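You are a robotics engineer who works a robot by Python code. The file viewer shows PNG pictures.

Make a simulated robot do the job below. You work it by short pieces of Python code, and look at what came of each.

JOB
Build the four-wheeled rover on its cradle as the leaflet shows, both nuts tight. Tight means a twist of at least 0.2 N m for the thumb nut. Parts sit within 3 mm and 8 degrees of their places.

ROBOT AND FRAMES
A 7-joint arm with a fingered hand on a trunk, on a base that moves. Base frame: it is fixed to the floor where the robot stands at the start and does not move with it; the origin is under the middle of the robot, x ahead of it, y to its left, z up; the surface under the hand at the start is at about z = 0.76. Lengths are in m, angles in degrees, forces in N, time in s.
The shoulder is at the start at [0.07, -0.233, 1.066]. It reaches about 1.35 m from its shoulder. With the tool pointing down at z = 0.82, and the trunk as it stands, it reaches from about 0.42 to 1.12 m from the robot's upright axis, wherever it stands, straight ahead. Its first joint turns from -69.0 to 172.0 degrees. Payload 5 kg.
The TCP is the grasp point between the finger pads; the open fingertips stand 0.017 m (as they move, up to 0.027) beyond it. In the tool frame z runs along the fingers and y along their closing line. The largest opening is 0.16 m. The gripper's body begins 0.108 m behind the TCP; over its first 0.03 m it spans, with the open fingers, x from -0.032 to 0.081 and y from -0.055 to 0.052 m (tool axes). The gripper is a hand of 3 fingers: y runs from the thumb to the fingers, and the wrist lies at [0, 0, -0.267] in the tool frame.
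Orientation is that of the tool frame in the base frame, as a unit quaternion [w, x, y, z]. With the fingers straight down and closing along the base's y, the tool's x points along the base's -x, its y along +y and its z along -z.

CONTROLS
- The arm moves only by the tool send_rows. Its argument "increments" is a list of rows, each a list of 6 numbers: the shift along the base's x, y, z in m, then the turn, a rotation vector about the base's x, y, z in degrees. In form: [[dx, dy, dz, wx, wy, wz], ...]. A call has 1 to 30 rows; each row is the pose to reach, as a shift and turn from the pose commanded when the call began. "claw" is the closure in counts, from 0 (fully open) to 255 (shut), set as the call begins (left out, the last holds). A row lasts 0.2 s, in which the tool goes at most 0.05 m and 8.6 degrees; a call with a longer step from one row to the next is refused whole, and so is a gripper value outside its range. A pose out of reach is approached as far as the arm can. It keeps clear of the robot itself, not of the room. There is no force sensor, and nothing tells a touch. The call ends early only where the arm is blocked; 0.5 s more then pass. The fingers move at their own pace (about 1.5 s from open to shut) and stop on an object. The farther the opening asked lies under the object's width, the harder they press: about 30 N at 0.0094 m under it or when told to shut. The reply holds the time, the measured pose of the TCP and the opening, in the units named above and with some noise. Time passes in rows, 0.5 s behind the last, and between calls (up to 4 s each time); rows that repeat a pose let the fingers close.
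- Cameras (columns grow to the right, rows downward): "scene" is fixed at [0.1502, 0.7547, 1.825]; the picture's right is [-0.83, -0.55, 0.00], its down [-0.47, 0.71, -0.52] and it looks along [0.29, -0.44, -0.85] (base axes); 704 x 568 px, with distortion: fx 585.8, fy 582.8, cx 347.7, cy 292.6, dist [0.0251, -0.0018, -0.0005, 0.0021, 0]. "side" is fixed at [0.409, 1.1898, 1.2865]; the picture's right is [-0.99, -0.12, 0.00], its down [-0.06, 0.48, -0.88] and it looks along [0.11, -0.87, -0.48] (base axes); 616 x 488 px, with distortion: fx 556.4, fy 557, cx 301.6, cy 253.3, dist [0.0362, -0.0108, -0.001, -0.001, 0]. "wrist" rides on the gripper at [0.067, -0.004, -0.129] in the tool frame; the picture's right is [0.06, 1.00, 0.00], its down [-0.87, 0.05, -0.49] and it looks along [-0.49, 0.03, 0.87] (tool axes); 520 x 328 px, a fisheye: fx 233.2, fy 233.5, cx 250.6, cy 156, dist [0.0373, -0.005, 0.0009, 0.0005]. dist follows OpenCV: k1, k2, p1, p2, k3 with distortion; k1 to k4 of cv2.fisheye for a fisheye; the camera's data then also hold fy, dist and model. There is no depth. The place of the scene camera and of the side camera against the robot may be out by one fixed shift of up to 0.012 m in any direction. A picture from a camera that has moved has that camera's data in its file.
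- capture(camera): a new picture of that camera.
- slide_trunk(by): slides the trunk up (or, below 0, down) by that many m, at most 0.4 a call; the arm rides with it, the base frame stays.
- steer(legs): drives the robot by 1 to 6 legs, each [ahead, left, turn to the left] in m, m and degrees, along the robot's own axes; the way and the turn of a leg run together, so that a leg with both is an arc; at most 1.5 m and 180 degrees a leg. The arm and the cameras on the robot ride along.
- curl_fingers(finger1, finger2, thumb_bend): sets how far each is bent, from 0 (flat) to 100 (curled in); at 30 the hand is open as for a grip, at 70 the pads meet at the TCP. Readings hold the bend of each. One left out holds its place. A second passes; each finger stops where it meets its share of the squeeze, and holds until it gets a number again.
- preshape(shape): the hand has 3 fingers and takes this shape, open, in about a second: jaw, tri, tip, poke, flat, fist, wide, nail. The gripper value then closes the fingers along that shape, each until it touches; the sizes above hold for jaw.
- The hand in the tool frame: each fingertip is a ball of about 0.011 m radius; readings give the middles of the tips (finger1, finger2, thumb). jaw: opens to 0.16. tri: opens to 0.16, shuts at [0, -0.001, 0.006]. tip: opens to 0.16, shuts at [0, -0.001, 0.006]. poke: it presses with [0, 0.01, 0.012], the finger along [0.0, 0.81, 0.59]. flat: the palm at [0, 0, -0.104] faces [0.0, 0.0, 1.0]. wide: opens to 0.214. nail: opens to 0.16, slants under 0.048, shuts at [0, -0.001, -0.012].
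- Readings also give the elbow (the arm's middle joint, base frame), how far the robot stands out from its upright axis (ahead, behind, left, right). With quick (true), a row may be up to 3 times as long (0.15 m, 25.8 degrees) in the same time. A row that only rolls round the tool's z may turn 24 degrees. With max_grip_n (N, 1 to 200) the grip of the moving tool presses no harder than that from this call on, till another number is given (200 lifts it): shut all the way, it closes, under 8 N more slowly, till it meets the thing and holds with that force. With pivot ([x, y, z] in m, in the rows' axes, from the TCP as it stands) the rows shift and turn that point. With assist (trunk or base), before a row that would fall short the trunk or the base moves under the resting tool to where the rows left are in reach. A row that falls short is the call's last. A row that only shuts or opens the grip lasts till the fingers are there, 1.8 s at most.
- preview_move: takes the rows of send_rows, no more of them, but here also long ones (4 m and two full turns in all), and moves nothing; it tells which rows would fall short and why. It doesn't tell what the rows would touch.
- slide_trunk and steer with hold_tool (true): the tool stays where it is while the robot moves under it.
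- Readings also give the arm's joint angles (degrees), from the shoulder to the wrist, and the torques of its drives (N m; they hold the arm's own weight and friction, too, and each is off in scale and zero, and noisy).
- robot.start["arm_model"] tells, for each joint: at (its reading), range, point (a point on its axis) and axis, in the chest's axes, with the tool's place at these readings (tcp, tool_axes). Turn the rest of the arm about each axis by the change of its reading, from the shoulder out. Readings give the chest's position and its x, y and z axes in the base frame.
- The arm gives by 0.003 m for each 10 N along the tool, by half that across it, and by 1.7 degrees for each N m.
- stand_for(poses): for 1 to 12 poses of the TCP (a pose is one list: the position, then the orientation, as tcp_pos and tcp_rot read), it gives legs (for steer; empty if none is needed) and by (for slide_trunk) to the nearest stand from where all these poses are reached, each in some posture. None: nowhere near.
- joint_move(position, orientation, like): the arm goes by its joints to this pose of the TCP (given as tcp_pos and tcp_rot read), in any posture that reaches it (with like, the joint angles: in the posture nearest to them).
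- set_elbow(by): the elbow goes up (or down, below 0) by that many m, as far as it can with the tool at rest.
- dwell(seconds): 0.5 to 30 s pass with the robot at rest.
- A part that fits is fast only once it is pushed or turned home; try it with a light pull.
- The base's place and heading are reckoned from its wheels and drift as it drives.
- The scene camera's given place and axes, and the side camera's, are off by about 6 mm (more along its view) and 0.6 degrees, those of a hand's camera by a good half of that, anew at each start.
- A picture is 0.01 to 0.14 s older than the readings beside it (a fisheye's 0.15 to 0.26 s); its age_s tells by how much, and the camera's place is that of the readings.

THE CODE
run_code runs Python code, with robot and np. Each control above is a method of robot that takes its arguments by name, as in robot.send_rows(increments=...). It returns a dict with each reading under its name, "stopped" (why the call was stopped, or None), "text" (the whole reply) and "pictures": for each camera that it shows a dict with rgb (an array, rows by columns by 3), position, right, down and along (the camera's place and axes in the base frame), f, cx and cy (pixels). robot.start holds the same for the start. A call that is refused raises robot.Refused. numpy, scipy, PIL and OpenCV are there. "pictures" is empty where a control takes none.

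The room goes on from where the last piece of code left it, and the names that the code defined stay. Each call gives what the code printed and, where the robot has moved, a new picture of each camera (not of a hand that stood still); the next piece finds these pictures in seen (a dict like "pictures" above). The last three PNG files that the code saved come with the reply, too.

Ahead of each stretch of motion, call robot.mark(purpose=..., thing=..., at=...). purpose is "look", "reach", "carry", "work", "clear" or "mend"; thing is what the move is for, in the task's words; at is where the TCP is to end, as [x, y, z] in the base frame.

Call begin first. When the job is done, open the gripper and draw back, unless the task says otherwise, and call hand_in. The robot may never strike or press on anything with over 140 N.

Request:
begin()

```text
The code runs in /workdir/runs/start0.
clock: 0.0
tcp_pos: [0.6863, -0.1072, 1.0451]
tcp_rot: [0.0, 0.0, 1.0, 0.001]
finger_gap: 0.1599
shape: jaw
bend: [30.0, 30.0, 30.0]
fingertips: [[0.015, 0.0896, 0.0066], [-0.0146, 0.0902, 0.0068], [0.0008, -0.0917, 0.0052]]
joint angles: [133.3, 29.0, -108.6, 106.3, -83.7, 36.6, 73.1]
joint torques: [43.41, -3.28, 13.88, -10.48, -0.14, -0.23, -0.24]
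elbow: [0.4478, -0.4717, 1.4063]
trunk travel left (down, up): [-0.456, 0.484]
robot x, y, heading: [-0.0052, 0.0064, 0.0]
stands out: [0.747, 0.28, 0.28, 0.566]
chest position: [0.0046, -0.0032, 1.0654]
chest axes: [[1.0, 0.0, -0.0041], [0.0, 1.0, 0.0032], [0.0041, -0.0032, 1.0]]
at 0 s; pictures: scene, wrist, side
```

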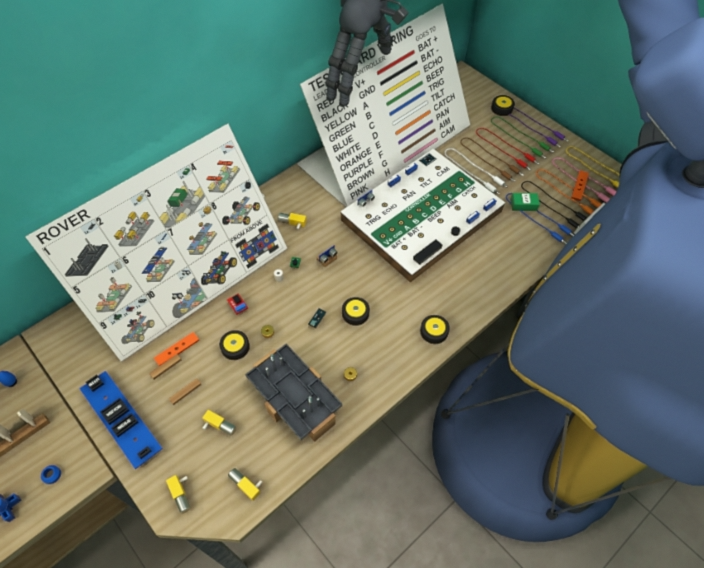

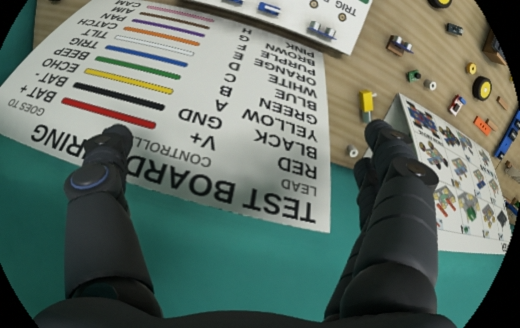

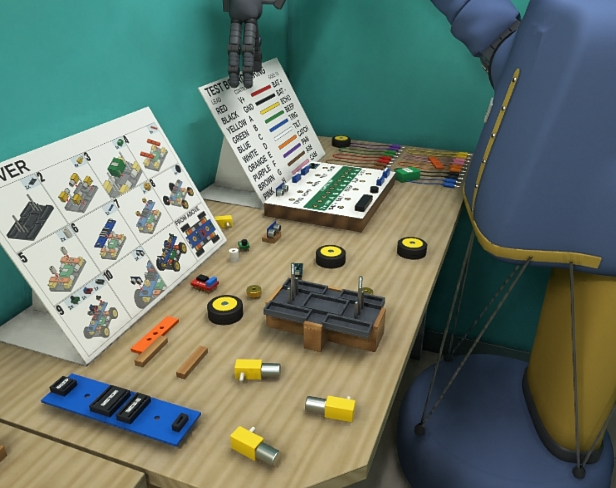

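```python
import cv2, os
from PIL import Image
print(robot.start.keys())
print(robot.start['arm_model'])
P=robot.start['pictures']
for k,v in P.items():
    print(k,{a:(b if a!='rgb' else b.shape) for a,b in v.items()})
def crop(rgb,x0,y0,x1,y1,s,name):
    im=Image.fromarray(rgb[y0:y1,x0:x1]).resize((int((x1-x0)*s),int((y1-y0)*s)),Image.LANCZOS)
    im.save(name)
crop(P['scene']['rgb'],20,110,300,370,5,'a.png')
crop(P['side']['rgb'],0,95,240,370,5,'b.png')
crop(P['scene']['rgb'],60,190,470,540,3.5,'c.png')
```

```text
dict_keys(['stopped', 'text', 'clock', 'tcp_pos', 'tcp_rot', 'finger_gap', 'shape', 'bend', 'fingertips', 'joint angles', 'joint torques', 'elbow', 'trunk travel left (down, up)', 'robot x, y, heading', 'stands out', 'chest position', 'chest axes', 'pictures', 'arm_model'])
{'at': [133.29, 29.0, -108.58, 106.33, -83.71, 36.58, 73.11], 'range': [[-66.0, 170.0], [-23.0, 147.0], [-147.0, 147.0], [2.0, 144.0], [-84.0, 84.0], [-115.0, 115.0], [-172.0, 172.0]], 'point': [[0.0656, -0.1419, 0.0013], [0.0656, -0.2298, 0.0015], [0.1724, -0.3112, 0.1033], [0.4425, -0.4698, 0.3438], [0.6207, -0.0833, 0.3282], [0.6749, -0.1, 0.253], [0.6753, -0.1003, 0.198]], 'axis': [[0.0, -1.0, 0.0032], [0.6887, -0.0023, -0.7251], [0.6341, -0.4829, 0.6039], [-0.5408, 0.2812, 0.7928], [0.764, -0.2302, 0.6028], [0.2907, 0.9568, -0.003], [0.0073, -0.0054, -1.0]], 'slides': [False, False, False, False, False, False, False], 'tcp': [0.6769, -0.1014, -0.0137], 'tool_axes': [[-1.0, 0.0001, -0.0073], [0.0001, 1.0, -0.0054], [0.0073, -0.0054, -1.0]]}
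scene {'position': array([0.1502, 0.7547, 1.825 ]), 'right': array([-0.8328, -0.5536,  0.    ]), 'down': array([-0.4716,  0.7094, -0.5238]), 'along': array([ 0.29  , -0.4362, -0.8518]), 'f': 585.8, 'cx': 347.7, 'cy': 292.6, 'fy': 582.8, 'dist': array([ 0.0251, -0.0018, -0.0005,  0.0021,  0.    ]), 'model': 'radial', 'age_s': 0.072, 'rgb': (568, 704, 3)}
wrist {'position': array([ 0.6179, -0.1119,  1.1737]), 'right': array([-0.0624,  0.9981,  0.0014]), 'down': array([0.8695, 0.0537, 0.491 ]), 'along': array([ 0.49  ,  0.0318, -0.8712]), 'f': 233.2, 'cx': 250.6, 'cy': 156.0, 'fy': 233.5, 'dist': array([ 0.0373, -0.005 ,  0.0009,  0.0005]), 'model': 'fisheye', 'age_s': 0.167, 'rgb': (328, 520, 3)}
side {'position': array([0.409 , 1.1898, 1.2865]), 'right': array([-0.9928, -0.12  ,  0.    ]), 'down': array([-0.0576,  0.4764, -0.8774]), 'along': array([ 0.1052, -0.871 , -0.4798]), 'f': 556.4, 'cx': 301.6, 'cy': 253.3, 'fy': 557.0, 'dist': array([ 0.0362, -0.0108, -0.001 , -0.001 ,  0.    ]), 'model': 'radial', 'age_s': 0.096, 'rgb': (488, 616, 3)}
at 0 s; pictures: a.png, b.png, c.png
```

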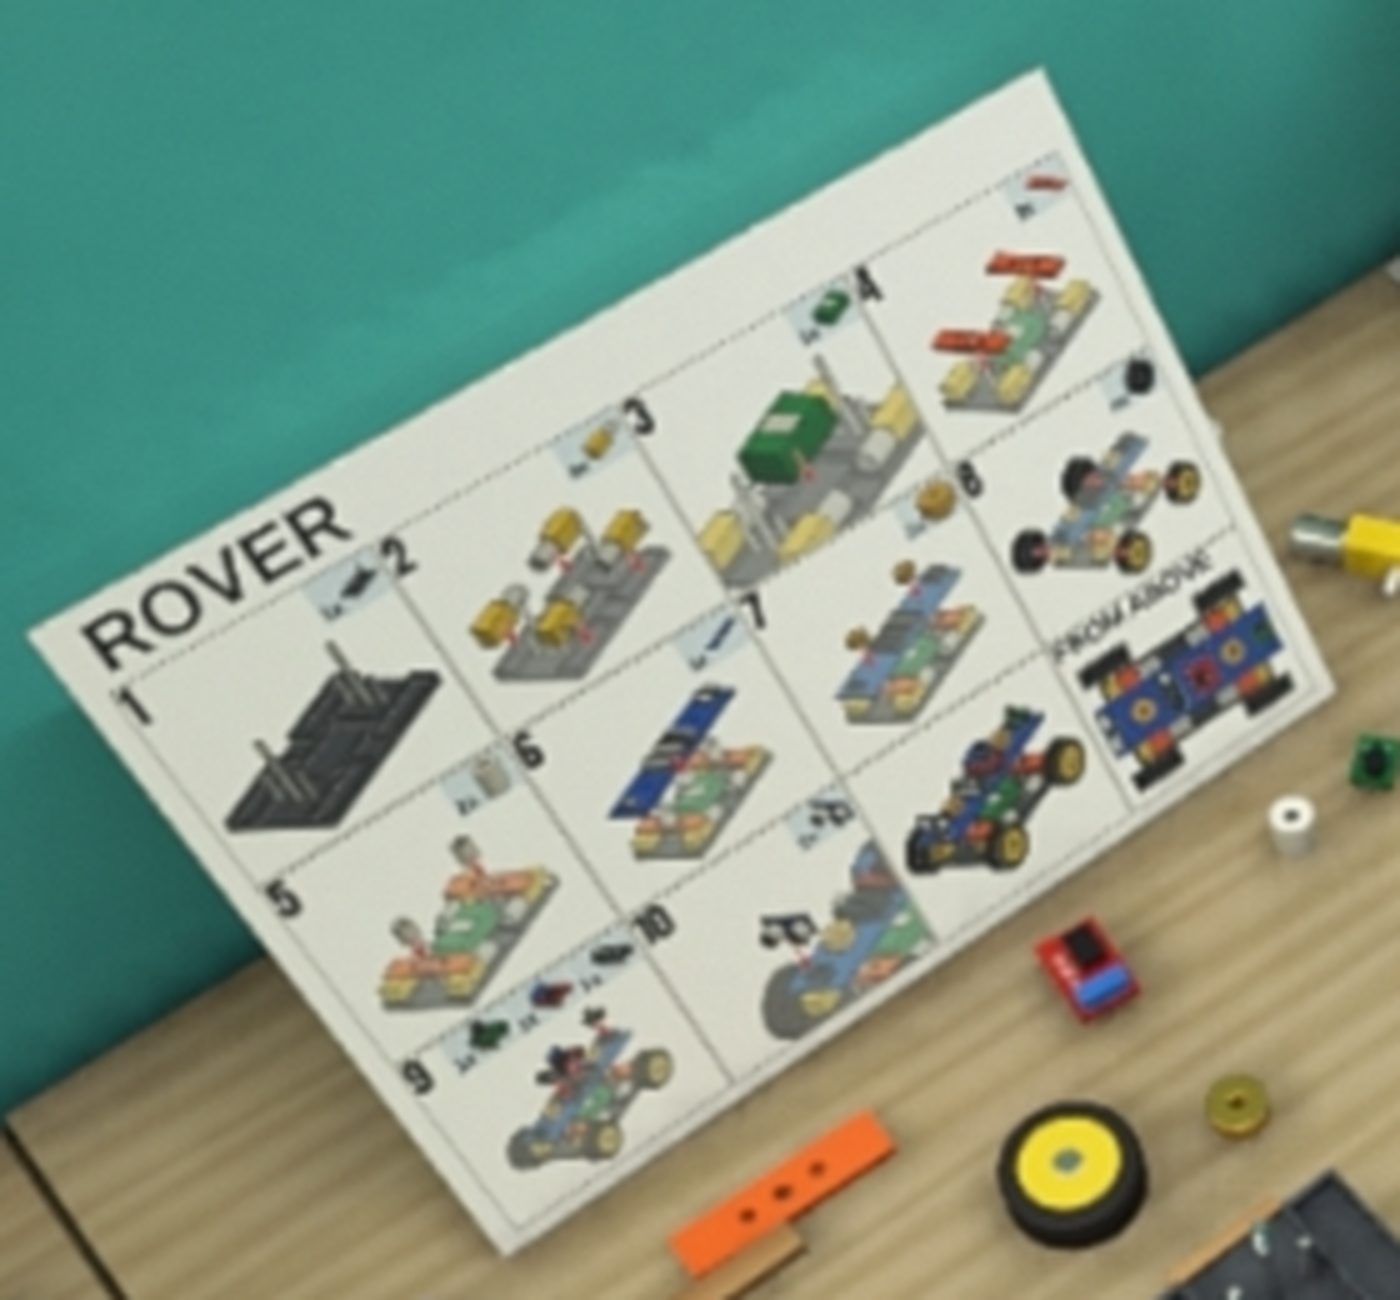

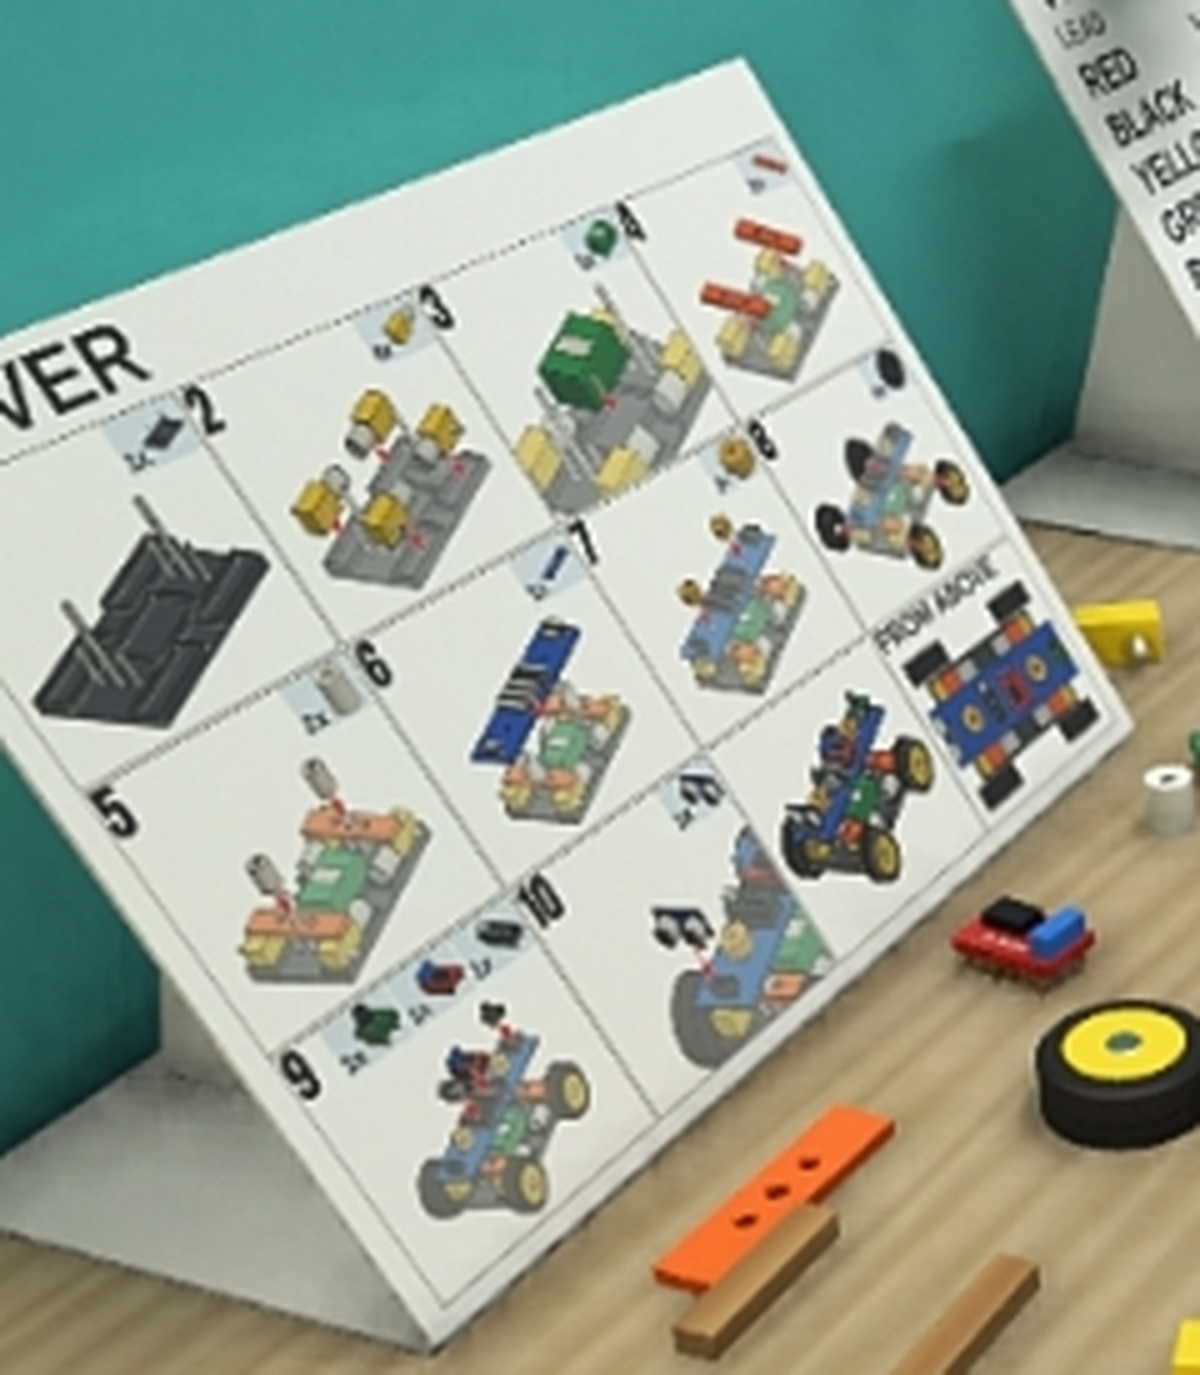

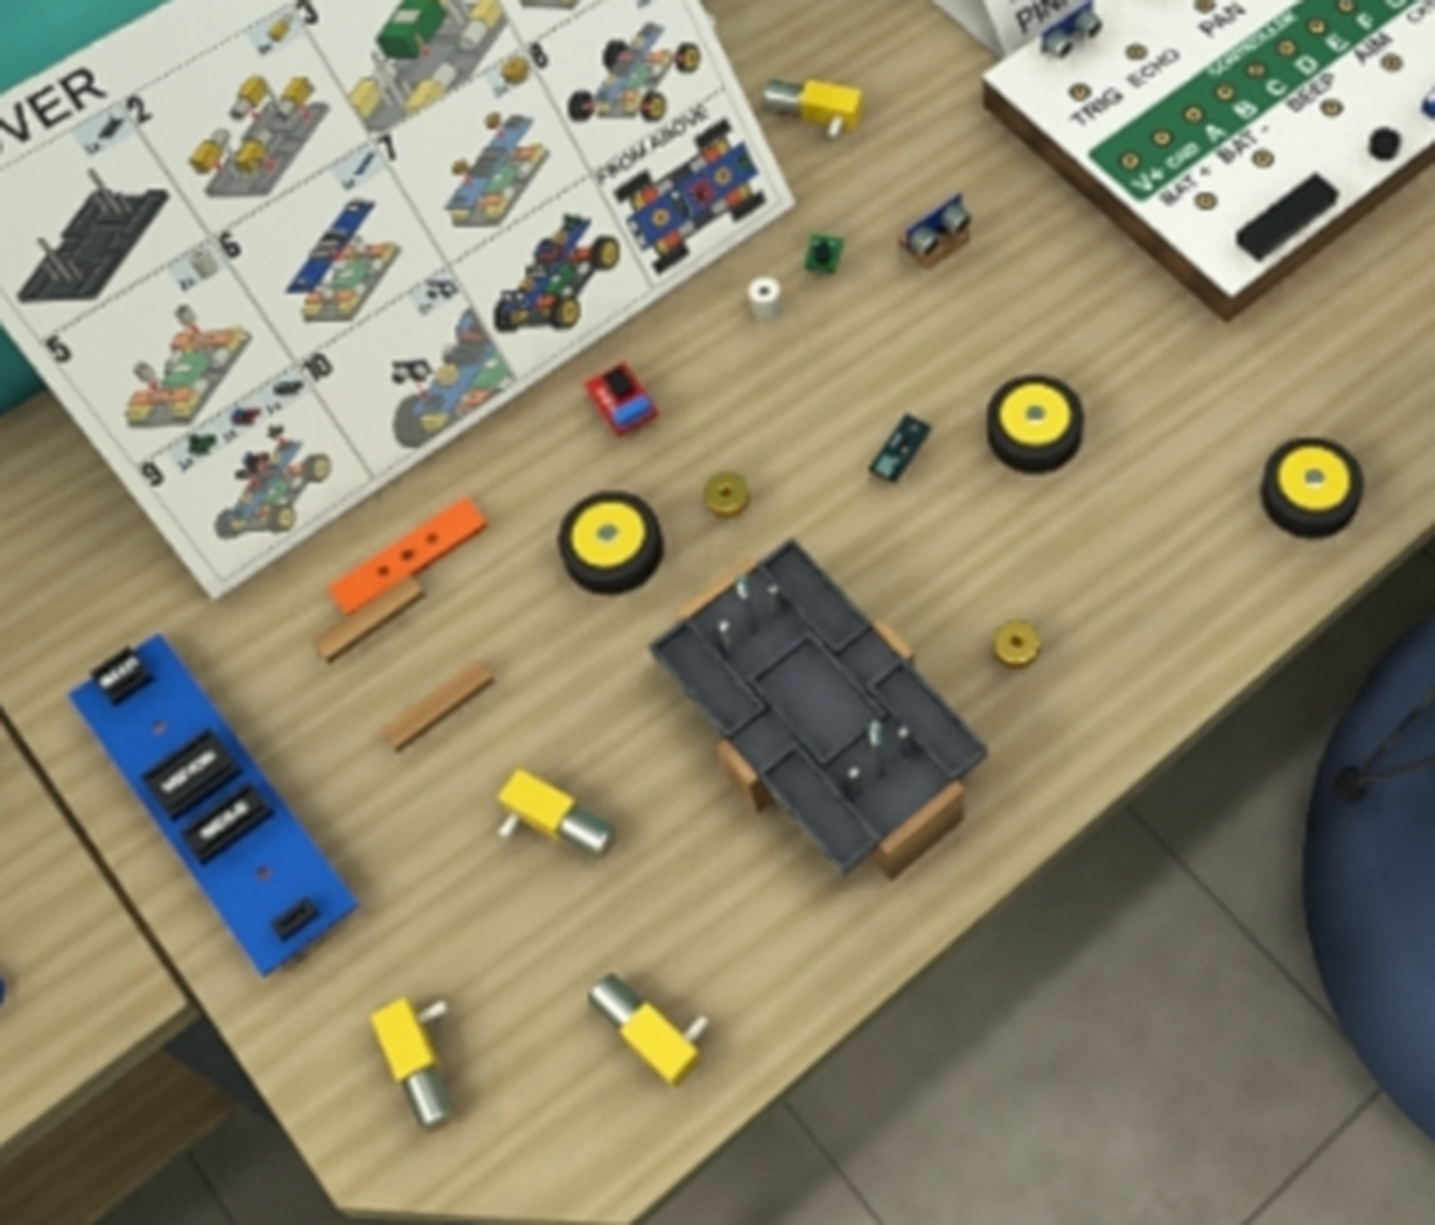

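```python
import time
def avg(cam,n=8):
    acc=None
    for i in range(n):
        r=robot.capture(camera=cam)
        p=r['pictures'][cam]
        acc=p['rgb'].astype(np.float64) if acc is None else acc+p['rgb']
    q=dict(p); q['rgb']=np.clip(acc/n+0.5,0,255).astype(np.uint8); q['rgbf']=acc/n; q['rd']={k:v for k,v in r.items() if k!='pictures'}
    return q
t=time.time()
S0=avg('scene',16); D0=avg('side',16); W0=avg('wrist',8)
print(time.time()-t, W0['rd']['clock'])
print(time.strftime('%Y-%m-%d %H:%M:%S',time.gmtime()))
crop(S0['rgb'],430,70,640,260,6,'a.png')
crop(D0['rgb'],180,180,450,370,5,'b.png')
crop(W0['rgb'],320,0,520,200,6,'c.png')
```

```text
Traceback (most recent call last):
  File "code2", line 13, in <module>
    print(time.time()-t, W0['rd']['clock'])
                         ~~~~~~~~^^^^^^^^^
KeyError: 'clock'
at 0 s; pictures: none, as the robot has not moved
```

```python
print(W0['rd'])
crop(S0['rgb'],430,70,640,260,6,'a.png')
crop(D0['rgb'],180,180,450,370,5,'b.png')
crop(W0['rgb'],320,0,520,200,6,'c.png')
```

```text
{'stopped': None, 'text': 'taken', 'taken': ''}
at 0 s; pictures: a.png, b.png, c.png
```

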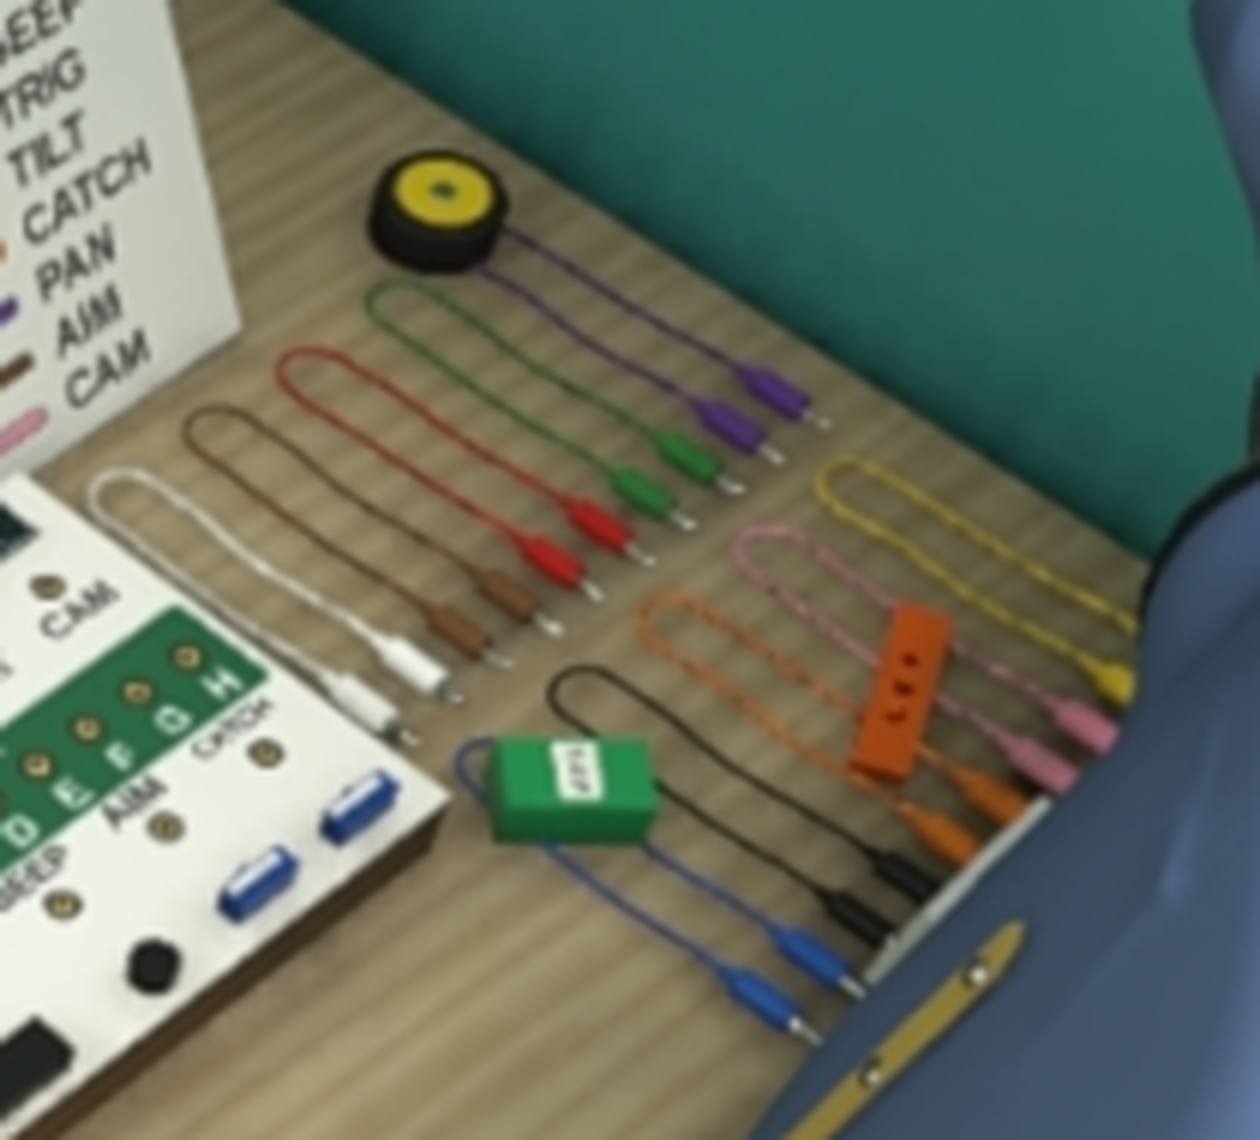

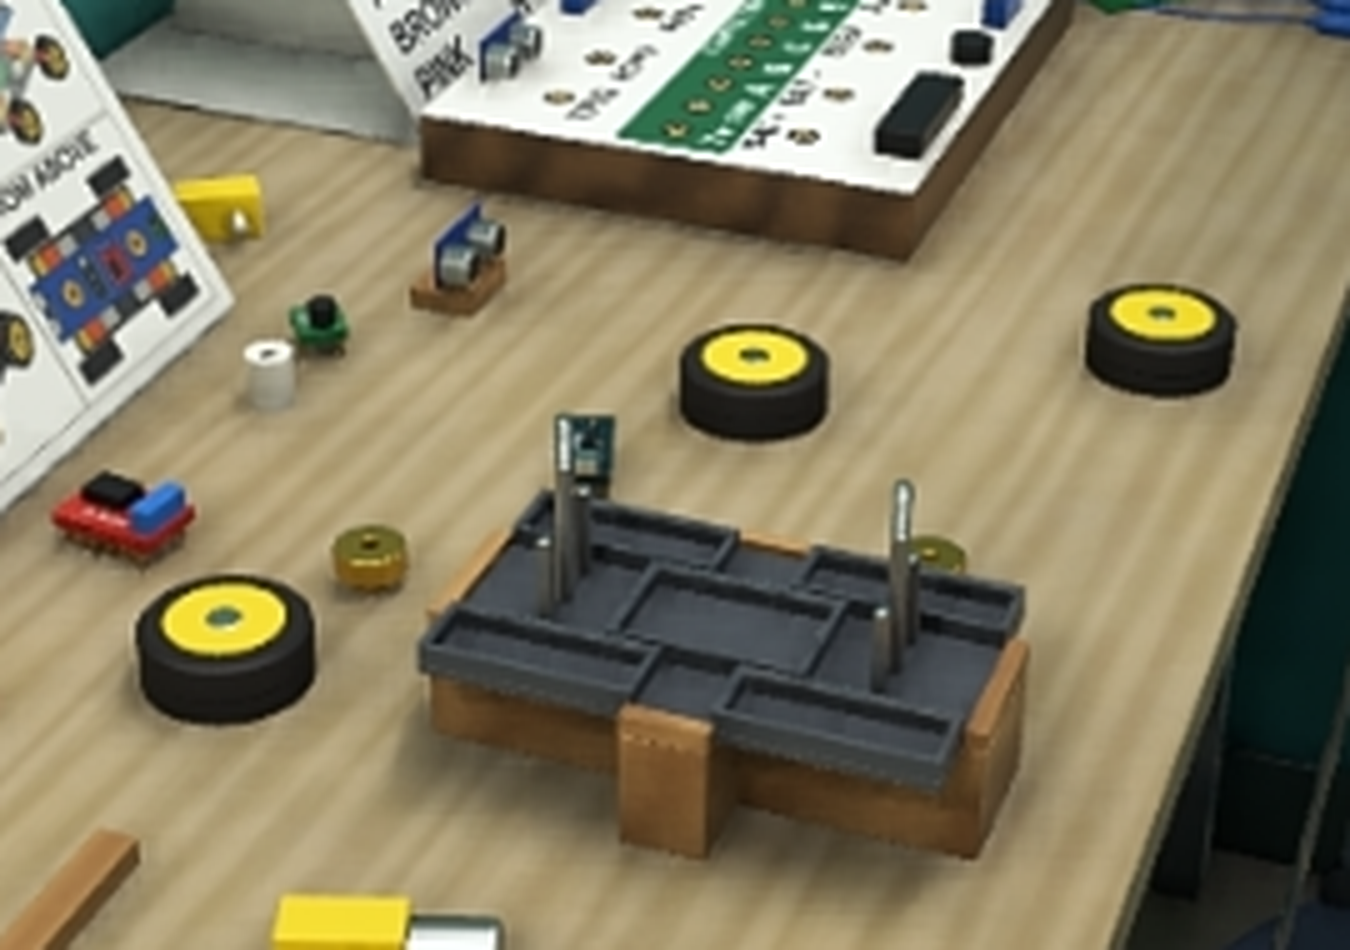

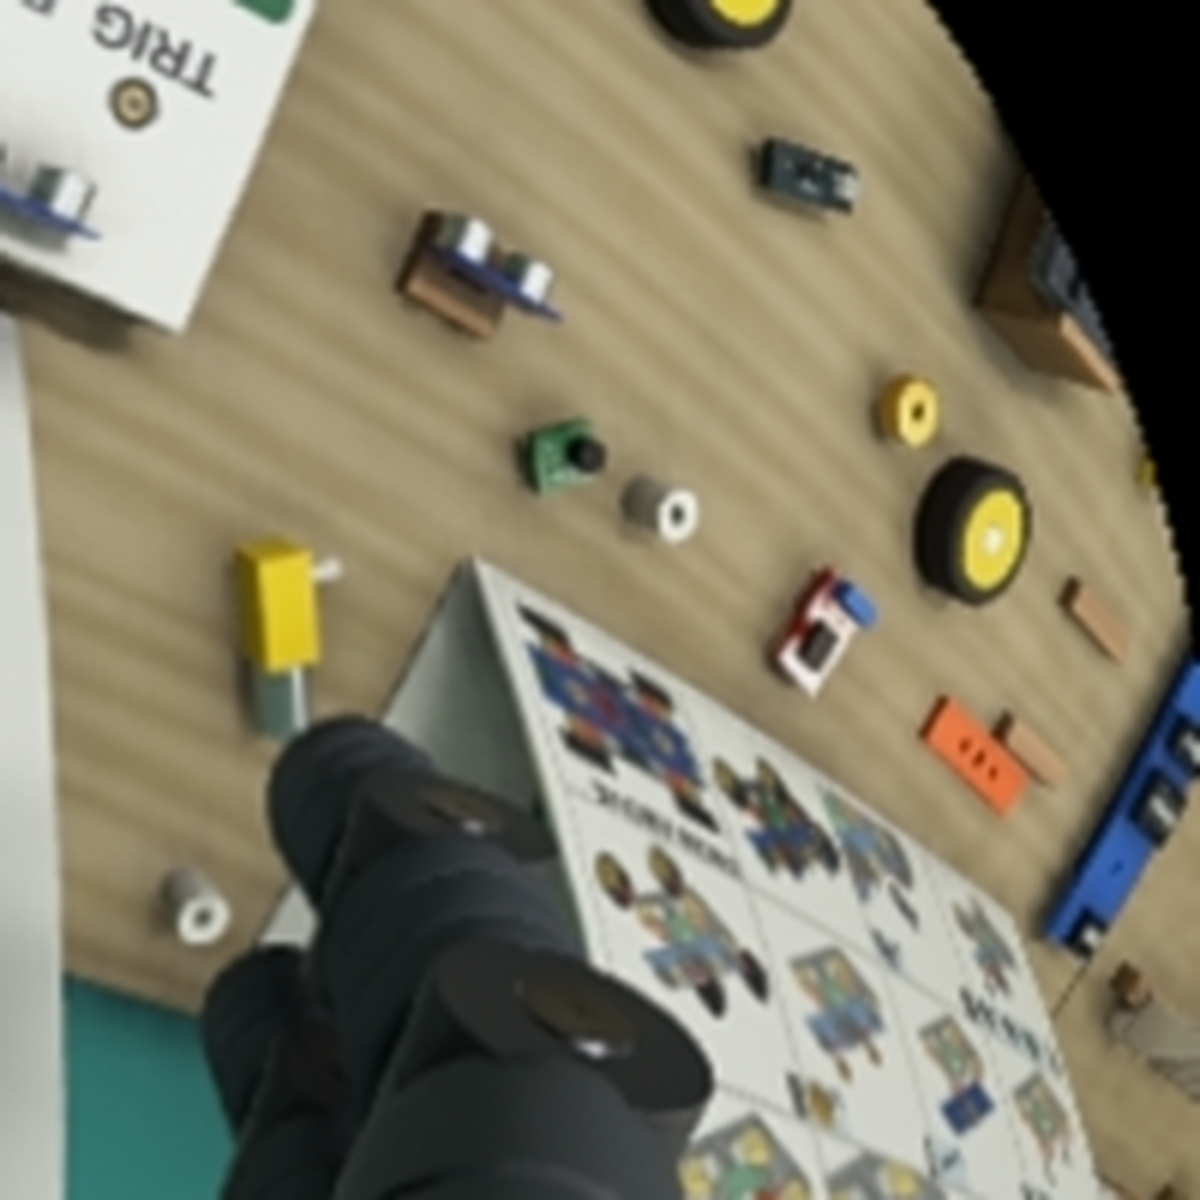

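```python
lib = r'''
import numpy as np, cv2
from PIL import Image, ImageDraw
from scipy.spatial.transform import Rotation as Rot, Slerp
from scipy.optimize import least_squares
def camR(c):
    M=np.array([c['right'],c['down'],c['along']],float)
    U,s,Vt=np.linalg.svd(M); return U@Vt
def proj(c,P):
    P=np.asarray(P,float); sh=P.shape
    X=(P.reshape(-1,3)-np.asarray(c['position']))@camR(c).T
    d=c['dist']
    if c['model']=='fisheye':
        r=np.hypot(X[:,0],X[:,1]); th=np.arctan2(r,X[:,2])
        td=th*(1+d[0]*th**2+d[1]*th**4+d[2]*th**6+d[3]*th**8)
        k=td/np.maximum(r,1e-12); x=X[:,0]*k; y=X[:,1]*k
    else:
        a=X[:,0]/X[:,2]; b=X[:,1]/X[:,2]; r2=a*a+b*b
        k=1+d[0]*r2+d[1]*r2**2+d[4]*r2**3
        x=a*k+2*d[2]*a*b+d[3]*(r2+2*a*a); y=b*k+d[2]*(r2+2*b*b)+2*d[3]*a*b
    return np.stack([c['f']*x+c['cx'],c['fy']*y+c['cy']],-1).reshape(sh[:-1]+(2,))
def ray(c,px):
    px=np.asarray(px,float); sh=px.shape; p=px.reshape(-1,2)
    x=(p[:,0]-c['cx'])/c['f']; y=(p[:,1]-c['cy'])/c['fy']; d=c['dist']
    if c['model']=='fisheye':
        td=np.hypot(x,y); th=td.copy()
        for i in range(20): th=td/(1+d[0]*th**2+d[1]*th**4+d[2]*th**6+d[3]*th**8)
        k=np.sin(th)/np.maximum(td,1e-12); X=np.stack([x*k,y*k,np.cos(th)],-1)
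    else:
        a=x.copy(); b=y.copy()
        for i in range(20):
            r2=a*a+b*b; k=1+d[0]*r2+d[1]*r2**2+d[4]*r2**3
            a,b=(x-2*d[2]*a*b-d[3]*(r2+2*a*a))/k,(y-d[2]*(r2+2*b*b)-2*d[3]*a*b)/k
        X=np.stack([a,b,np.ones_like(a)],-1); X/=np.linalg.norm(X,axis=1,keepdims=True)
    return (X@camR(c)).reshape(sh[:-1]+(3,))
def onz(c,px,z):
    r=ray(c,px); o=np.asarray(c['position'])
    return o+r*((z-o[2])/r[...,2])[...,None]
def tri(obs):
    A=np.zeros((3,3)); b=np.zeros(3)
    for c,px in obs:
        r=ray(c,px); M=np.eye(3)-np.outer(r,r); A+=M; b+=M@np.asarray(c['position'])
    p=np.linalg.solve(A,b)
    return p,[np.round(proj(c,p)-np.asarray(px),2) for c,px in obs]
def ortho(c,x0,x1,y0,y1,z,res=0.0005,grid=None,name=None,interp=cv2.INTER_CUBIC):
    # picture up = +x, picture left = +y
    xs=np.arange(x1,x0,-res); ys=np.arange(y1,y0,-res)
    X,Y=np.meshgrid(xs,ys,indexing='ij')
    uv=proj(c,np.stack([X,Y,np.full_like(X,z)],-1)).astype(np.float32)
    im=cv2.remap(c['rgb'],uv[...,0],uv[...,1],interp)
    if grid:
        im=im.copy(); ov=im.copy()
        for x in np.arange(np.ceil(x0/grid)*grid,x1,grid):
            r=int(round((x1-x)/res)); cv2.line(ov,(0,r),(im.shape[1],r),(0,255,255),1); cv2.putText(im,'%.3f'%x,(2,r-2),0,0.4,(255,0,255),1)
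        for y in np.arange(np.ceil(y0/grid)*grid,y1,grid):
            r=int(round((y1-y)/res)); cv2.line(ov,(r,0),(r,im.shape[0]),(0,255,255),1); cv2.putText(im,'%.3f'%y,(r+2,12),0,0.4,(255,0,255),1)
        im=cv2.addWeighted(im,0.75,ov,0.25,0)
    if name: Image.fromarray(im).save(name)
    return im
def zoom(c,x0,y0,x1,y1,s,name=None,pts=None,lines=None,ticks=True,gamma=1.0):
    # pixel centres at integers; ticks label source pixels
    W=int((x1-x0)*s); H=int((y1-y0)*s)
    u,v=np.meshgrid(x0+np.arange(W)/s,y0+np.arange(H)/s)
    src=c['rgb']
    if gamma!=1.0: src=(255*(src/255.)**gamma).astype(np.uint8)
    im=cv2.remap(src,u.astype(np.float32),v.astype(np.float32),cv2.INTER_CUBIC)
    f=lambda p:(int(round((p[0]-x0)*s*16)),int(round((p[1]-y0)*s*16)))
    if ticks:
        st=10 if s>=5 else 20
        for x in range(int(np.ceil(x0/st))*st,int(x1),st):
            cv2.line(im,(int((x-x0)*s),0),(int((x-x0)*s),8),(255,0,255),1); cv2.putText(im,str(x),(int((x-x0)*s)+2,20),0,0.4,(255,0,255),1)
        for y in range(int(np.ceil(y0/st))*st,int(y1),st):
            cv2.line(im,(0,int((y-y0)*s)),(8,int((y-y0)*s)),(255,0,255),1); cv2.putText(im,str(y),(10,int((y-y0)*s)+4),0,0.4,(255,0,255),1)
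    if lines is not None:
        for L in lines:
            col=(255,0,0)
            if isinstance(L,tuple): L,col=L
            L=np.asarray(L,float)
            if L.shape[1]==3:
                L=np.concatenate([np.linspace(L[i],L[i+1],6) for i in range(len(L)-1)]); L=proj(c,L)
            for i in range(len(L)-1): cv2.line(im,f(L[i]),f(L[i+1]),col,1,cv2.LINE_AA,4)
    if pts is not None:
        for p in pts:
            p=np.asarray(p,float)
            if len(p)==3: p=proj(c,p)
            cv2.circle(im,f(p),3*16,(255,0,0),1,cv2.LINE_AA,4)
    if name: Image.fromarray(im).save(name)
    return im
def save(name,*ims,vert=False):
    if vert:
        w=max(i.shape[1] for i in ims); ims=[np.pad(i,((0,4),(0,w-i.shape[1]),(0,0))) for i in ims]; Image.fromarray(np.concatenate(ims,0)).save(name)
    else:
        h=max(i.shape[0] for i in ims); ims=[np.pad(i,((0,h-i.shape[0]),(0,4),(0,0))) for i in ims]; Image.fromarray(np.concatenate(ims,1)).save(name)
'''
open('lib1.py','w').write(lib); exec(lib)
np.set_printoptions(precision=4,suppress=True,linewidth=160)
ortho(S0,0.2,1.0,-0.75,0.75,0.76,0.001,0.05,'a.png')
ortho(D0,0.2,1.0,-0.75,0.75,0.76,0.001,0.05,'b.png')
ortho(W0,0.2,1.0,-0.75,0.75,0.76,0.001,0.05,'c.png')
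```

```text
at 0 s; pictures: a.png, b.png, c.png
```

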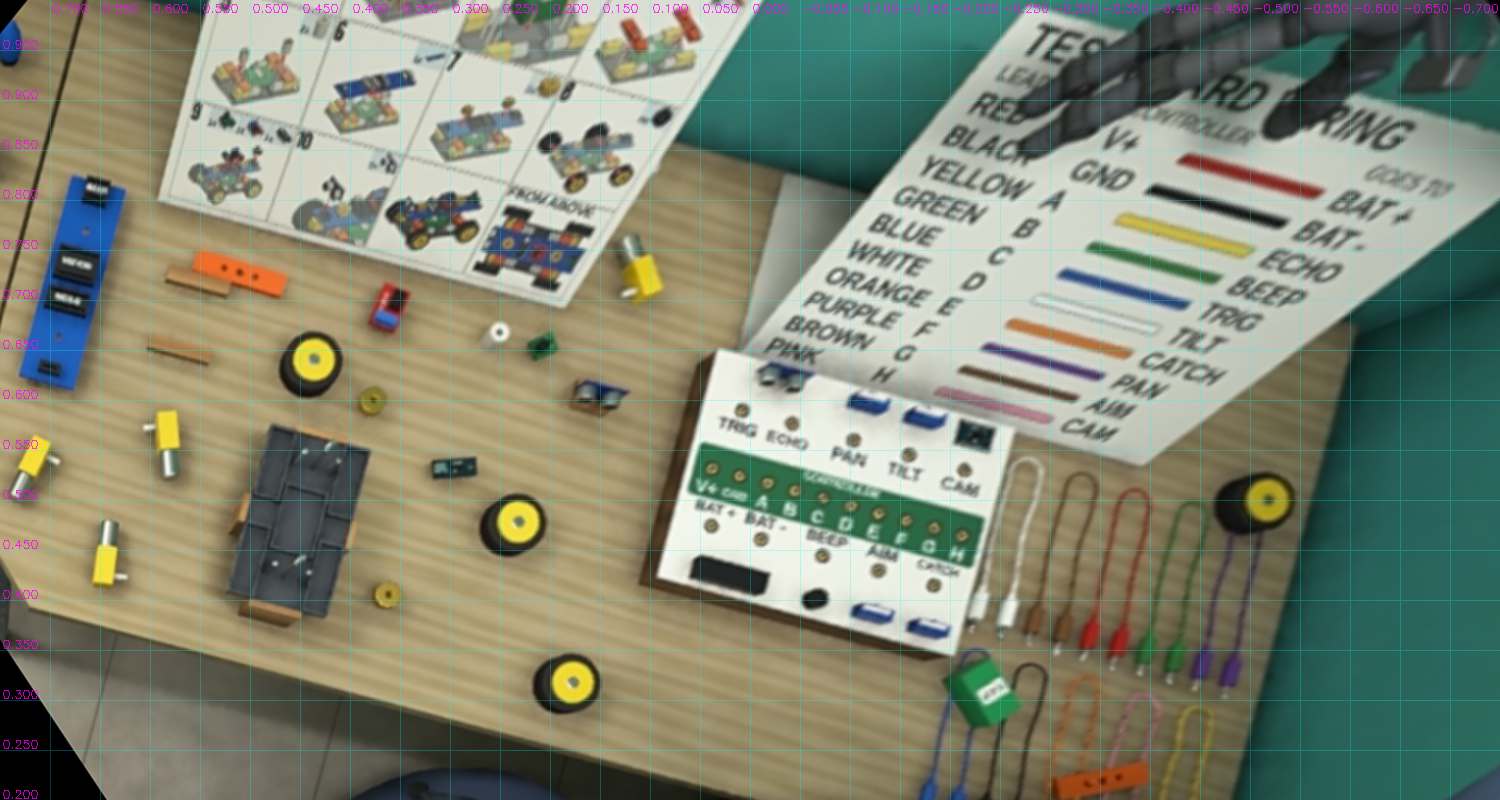

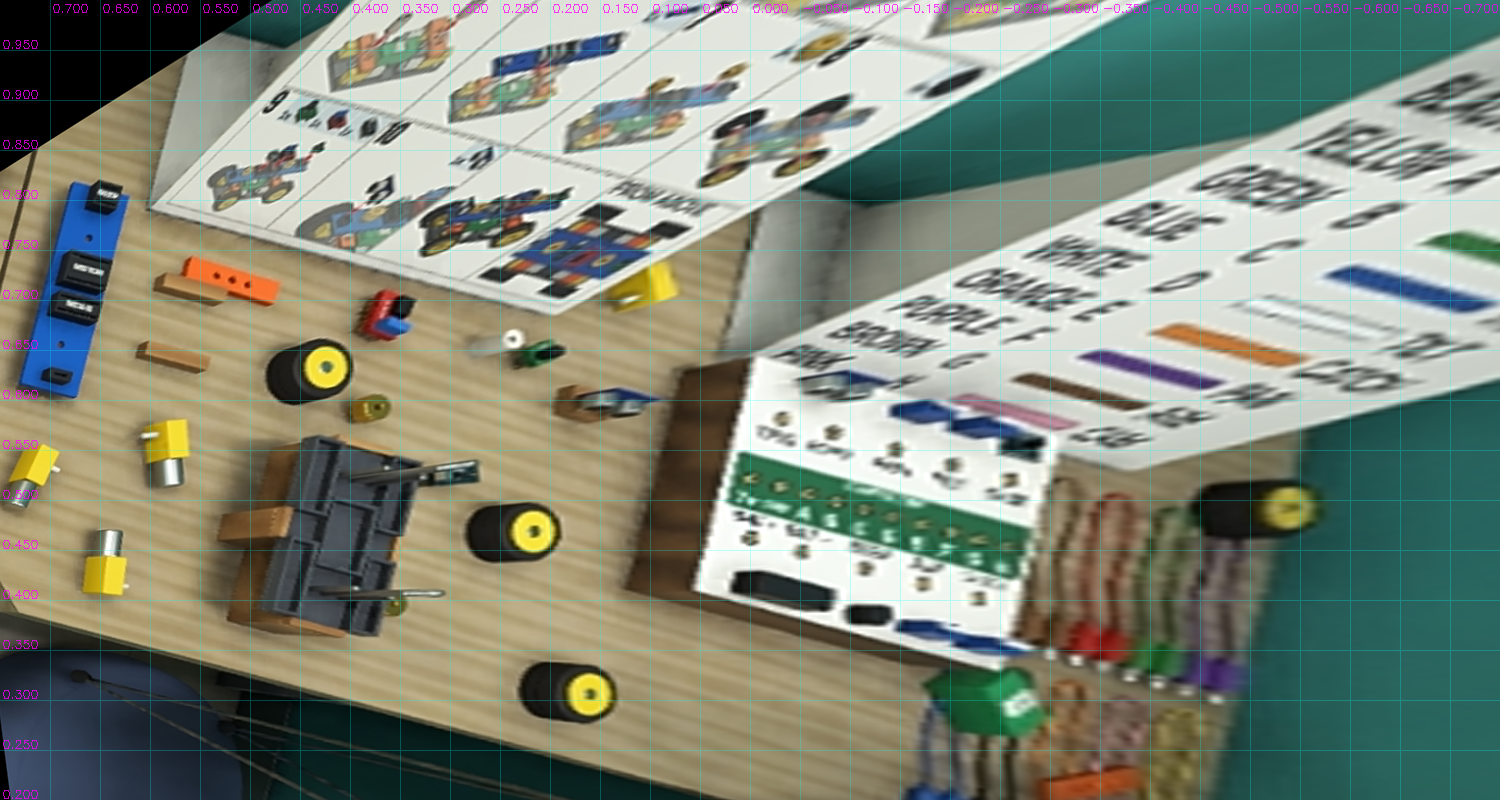

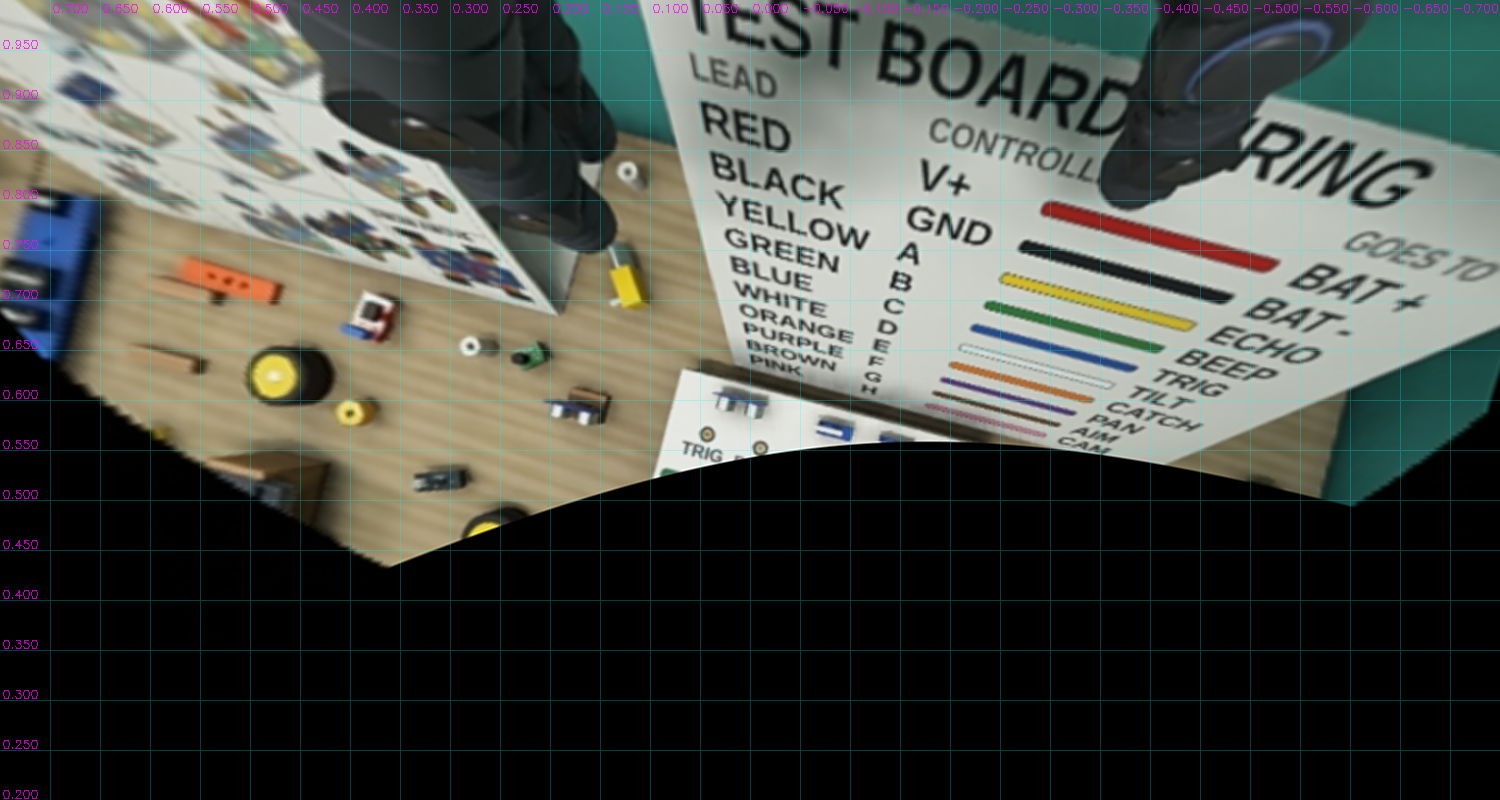

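```python
BL,e=tri([(S0,(121.2,360.6)),(D0,(86,365))]);print(BL,e)
BR,e=tri([(S0,(286.8,248.2)),(D0,(226.4,239.6))]);print(BR,e)
TR,e=tri([(S0,(228.2,123)),(D0,(148.2,106))]);print(TR,e)
TL=BL+TR-BR; print(TL,proj(S0,TL))
def rect(c,pxs,W=1680,H=1188):
    r=ray(c,np.array(pxs))@camR(c).T; n=(r[:,:2]/r[:,2:]).astype(np.float32)
    Hm=cv2.getPerspectiveTransform(np.float32([[0,0],[W,0],[W,H],[0,H]]),n)
    u,v=np.meshgrid(np.arange(W),np.arange(H)); q=np.stack([u,v,np.ones_like(u)],-1)@Hm.T
    q=q*np.sign(q[...,2:]); uv=proj(c,q@camR(c)+c['position']).astype(np.float32)
    return cv2.remap(c['rgb'],uv[...,0],uv[...,1],cv2.INTER_LANCZOS4)
A=rect(S0,[(25.3,236.5),(228.2,123),(286.8,248.2),(121.2,360.6)])
B=rect(D0,[proj(D0,TL),(148.2,106),(226.4,239.6),(86,365)])
save('a.png',A); save('b.png',B)
```

```text
[0.8026 0.5899 0.7495] [array([1.23, 0.81]), array([-1.89, -0.77])]
[0.6901 0.186  0.7567] [array([0.87, 0.74]), array([-1.11, -0.54])]
[0.8367 0.1438 1.0167] [array([0.83, 0.62]), array([-0.93, -0.54])]
[0.9492 0.5477 1.0095] [ 29.0315 236.9222]
at 0 s; pictures: a.png, b.png
```

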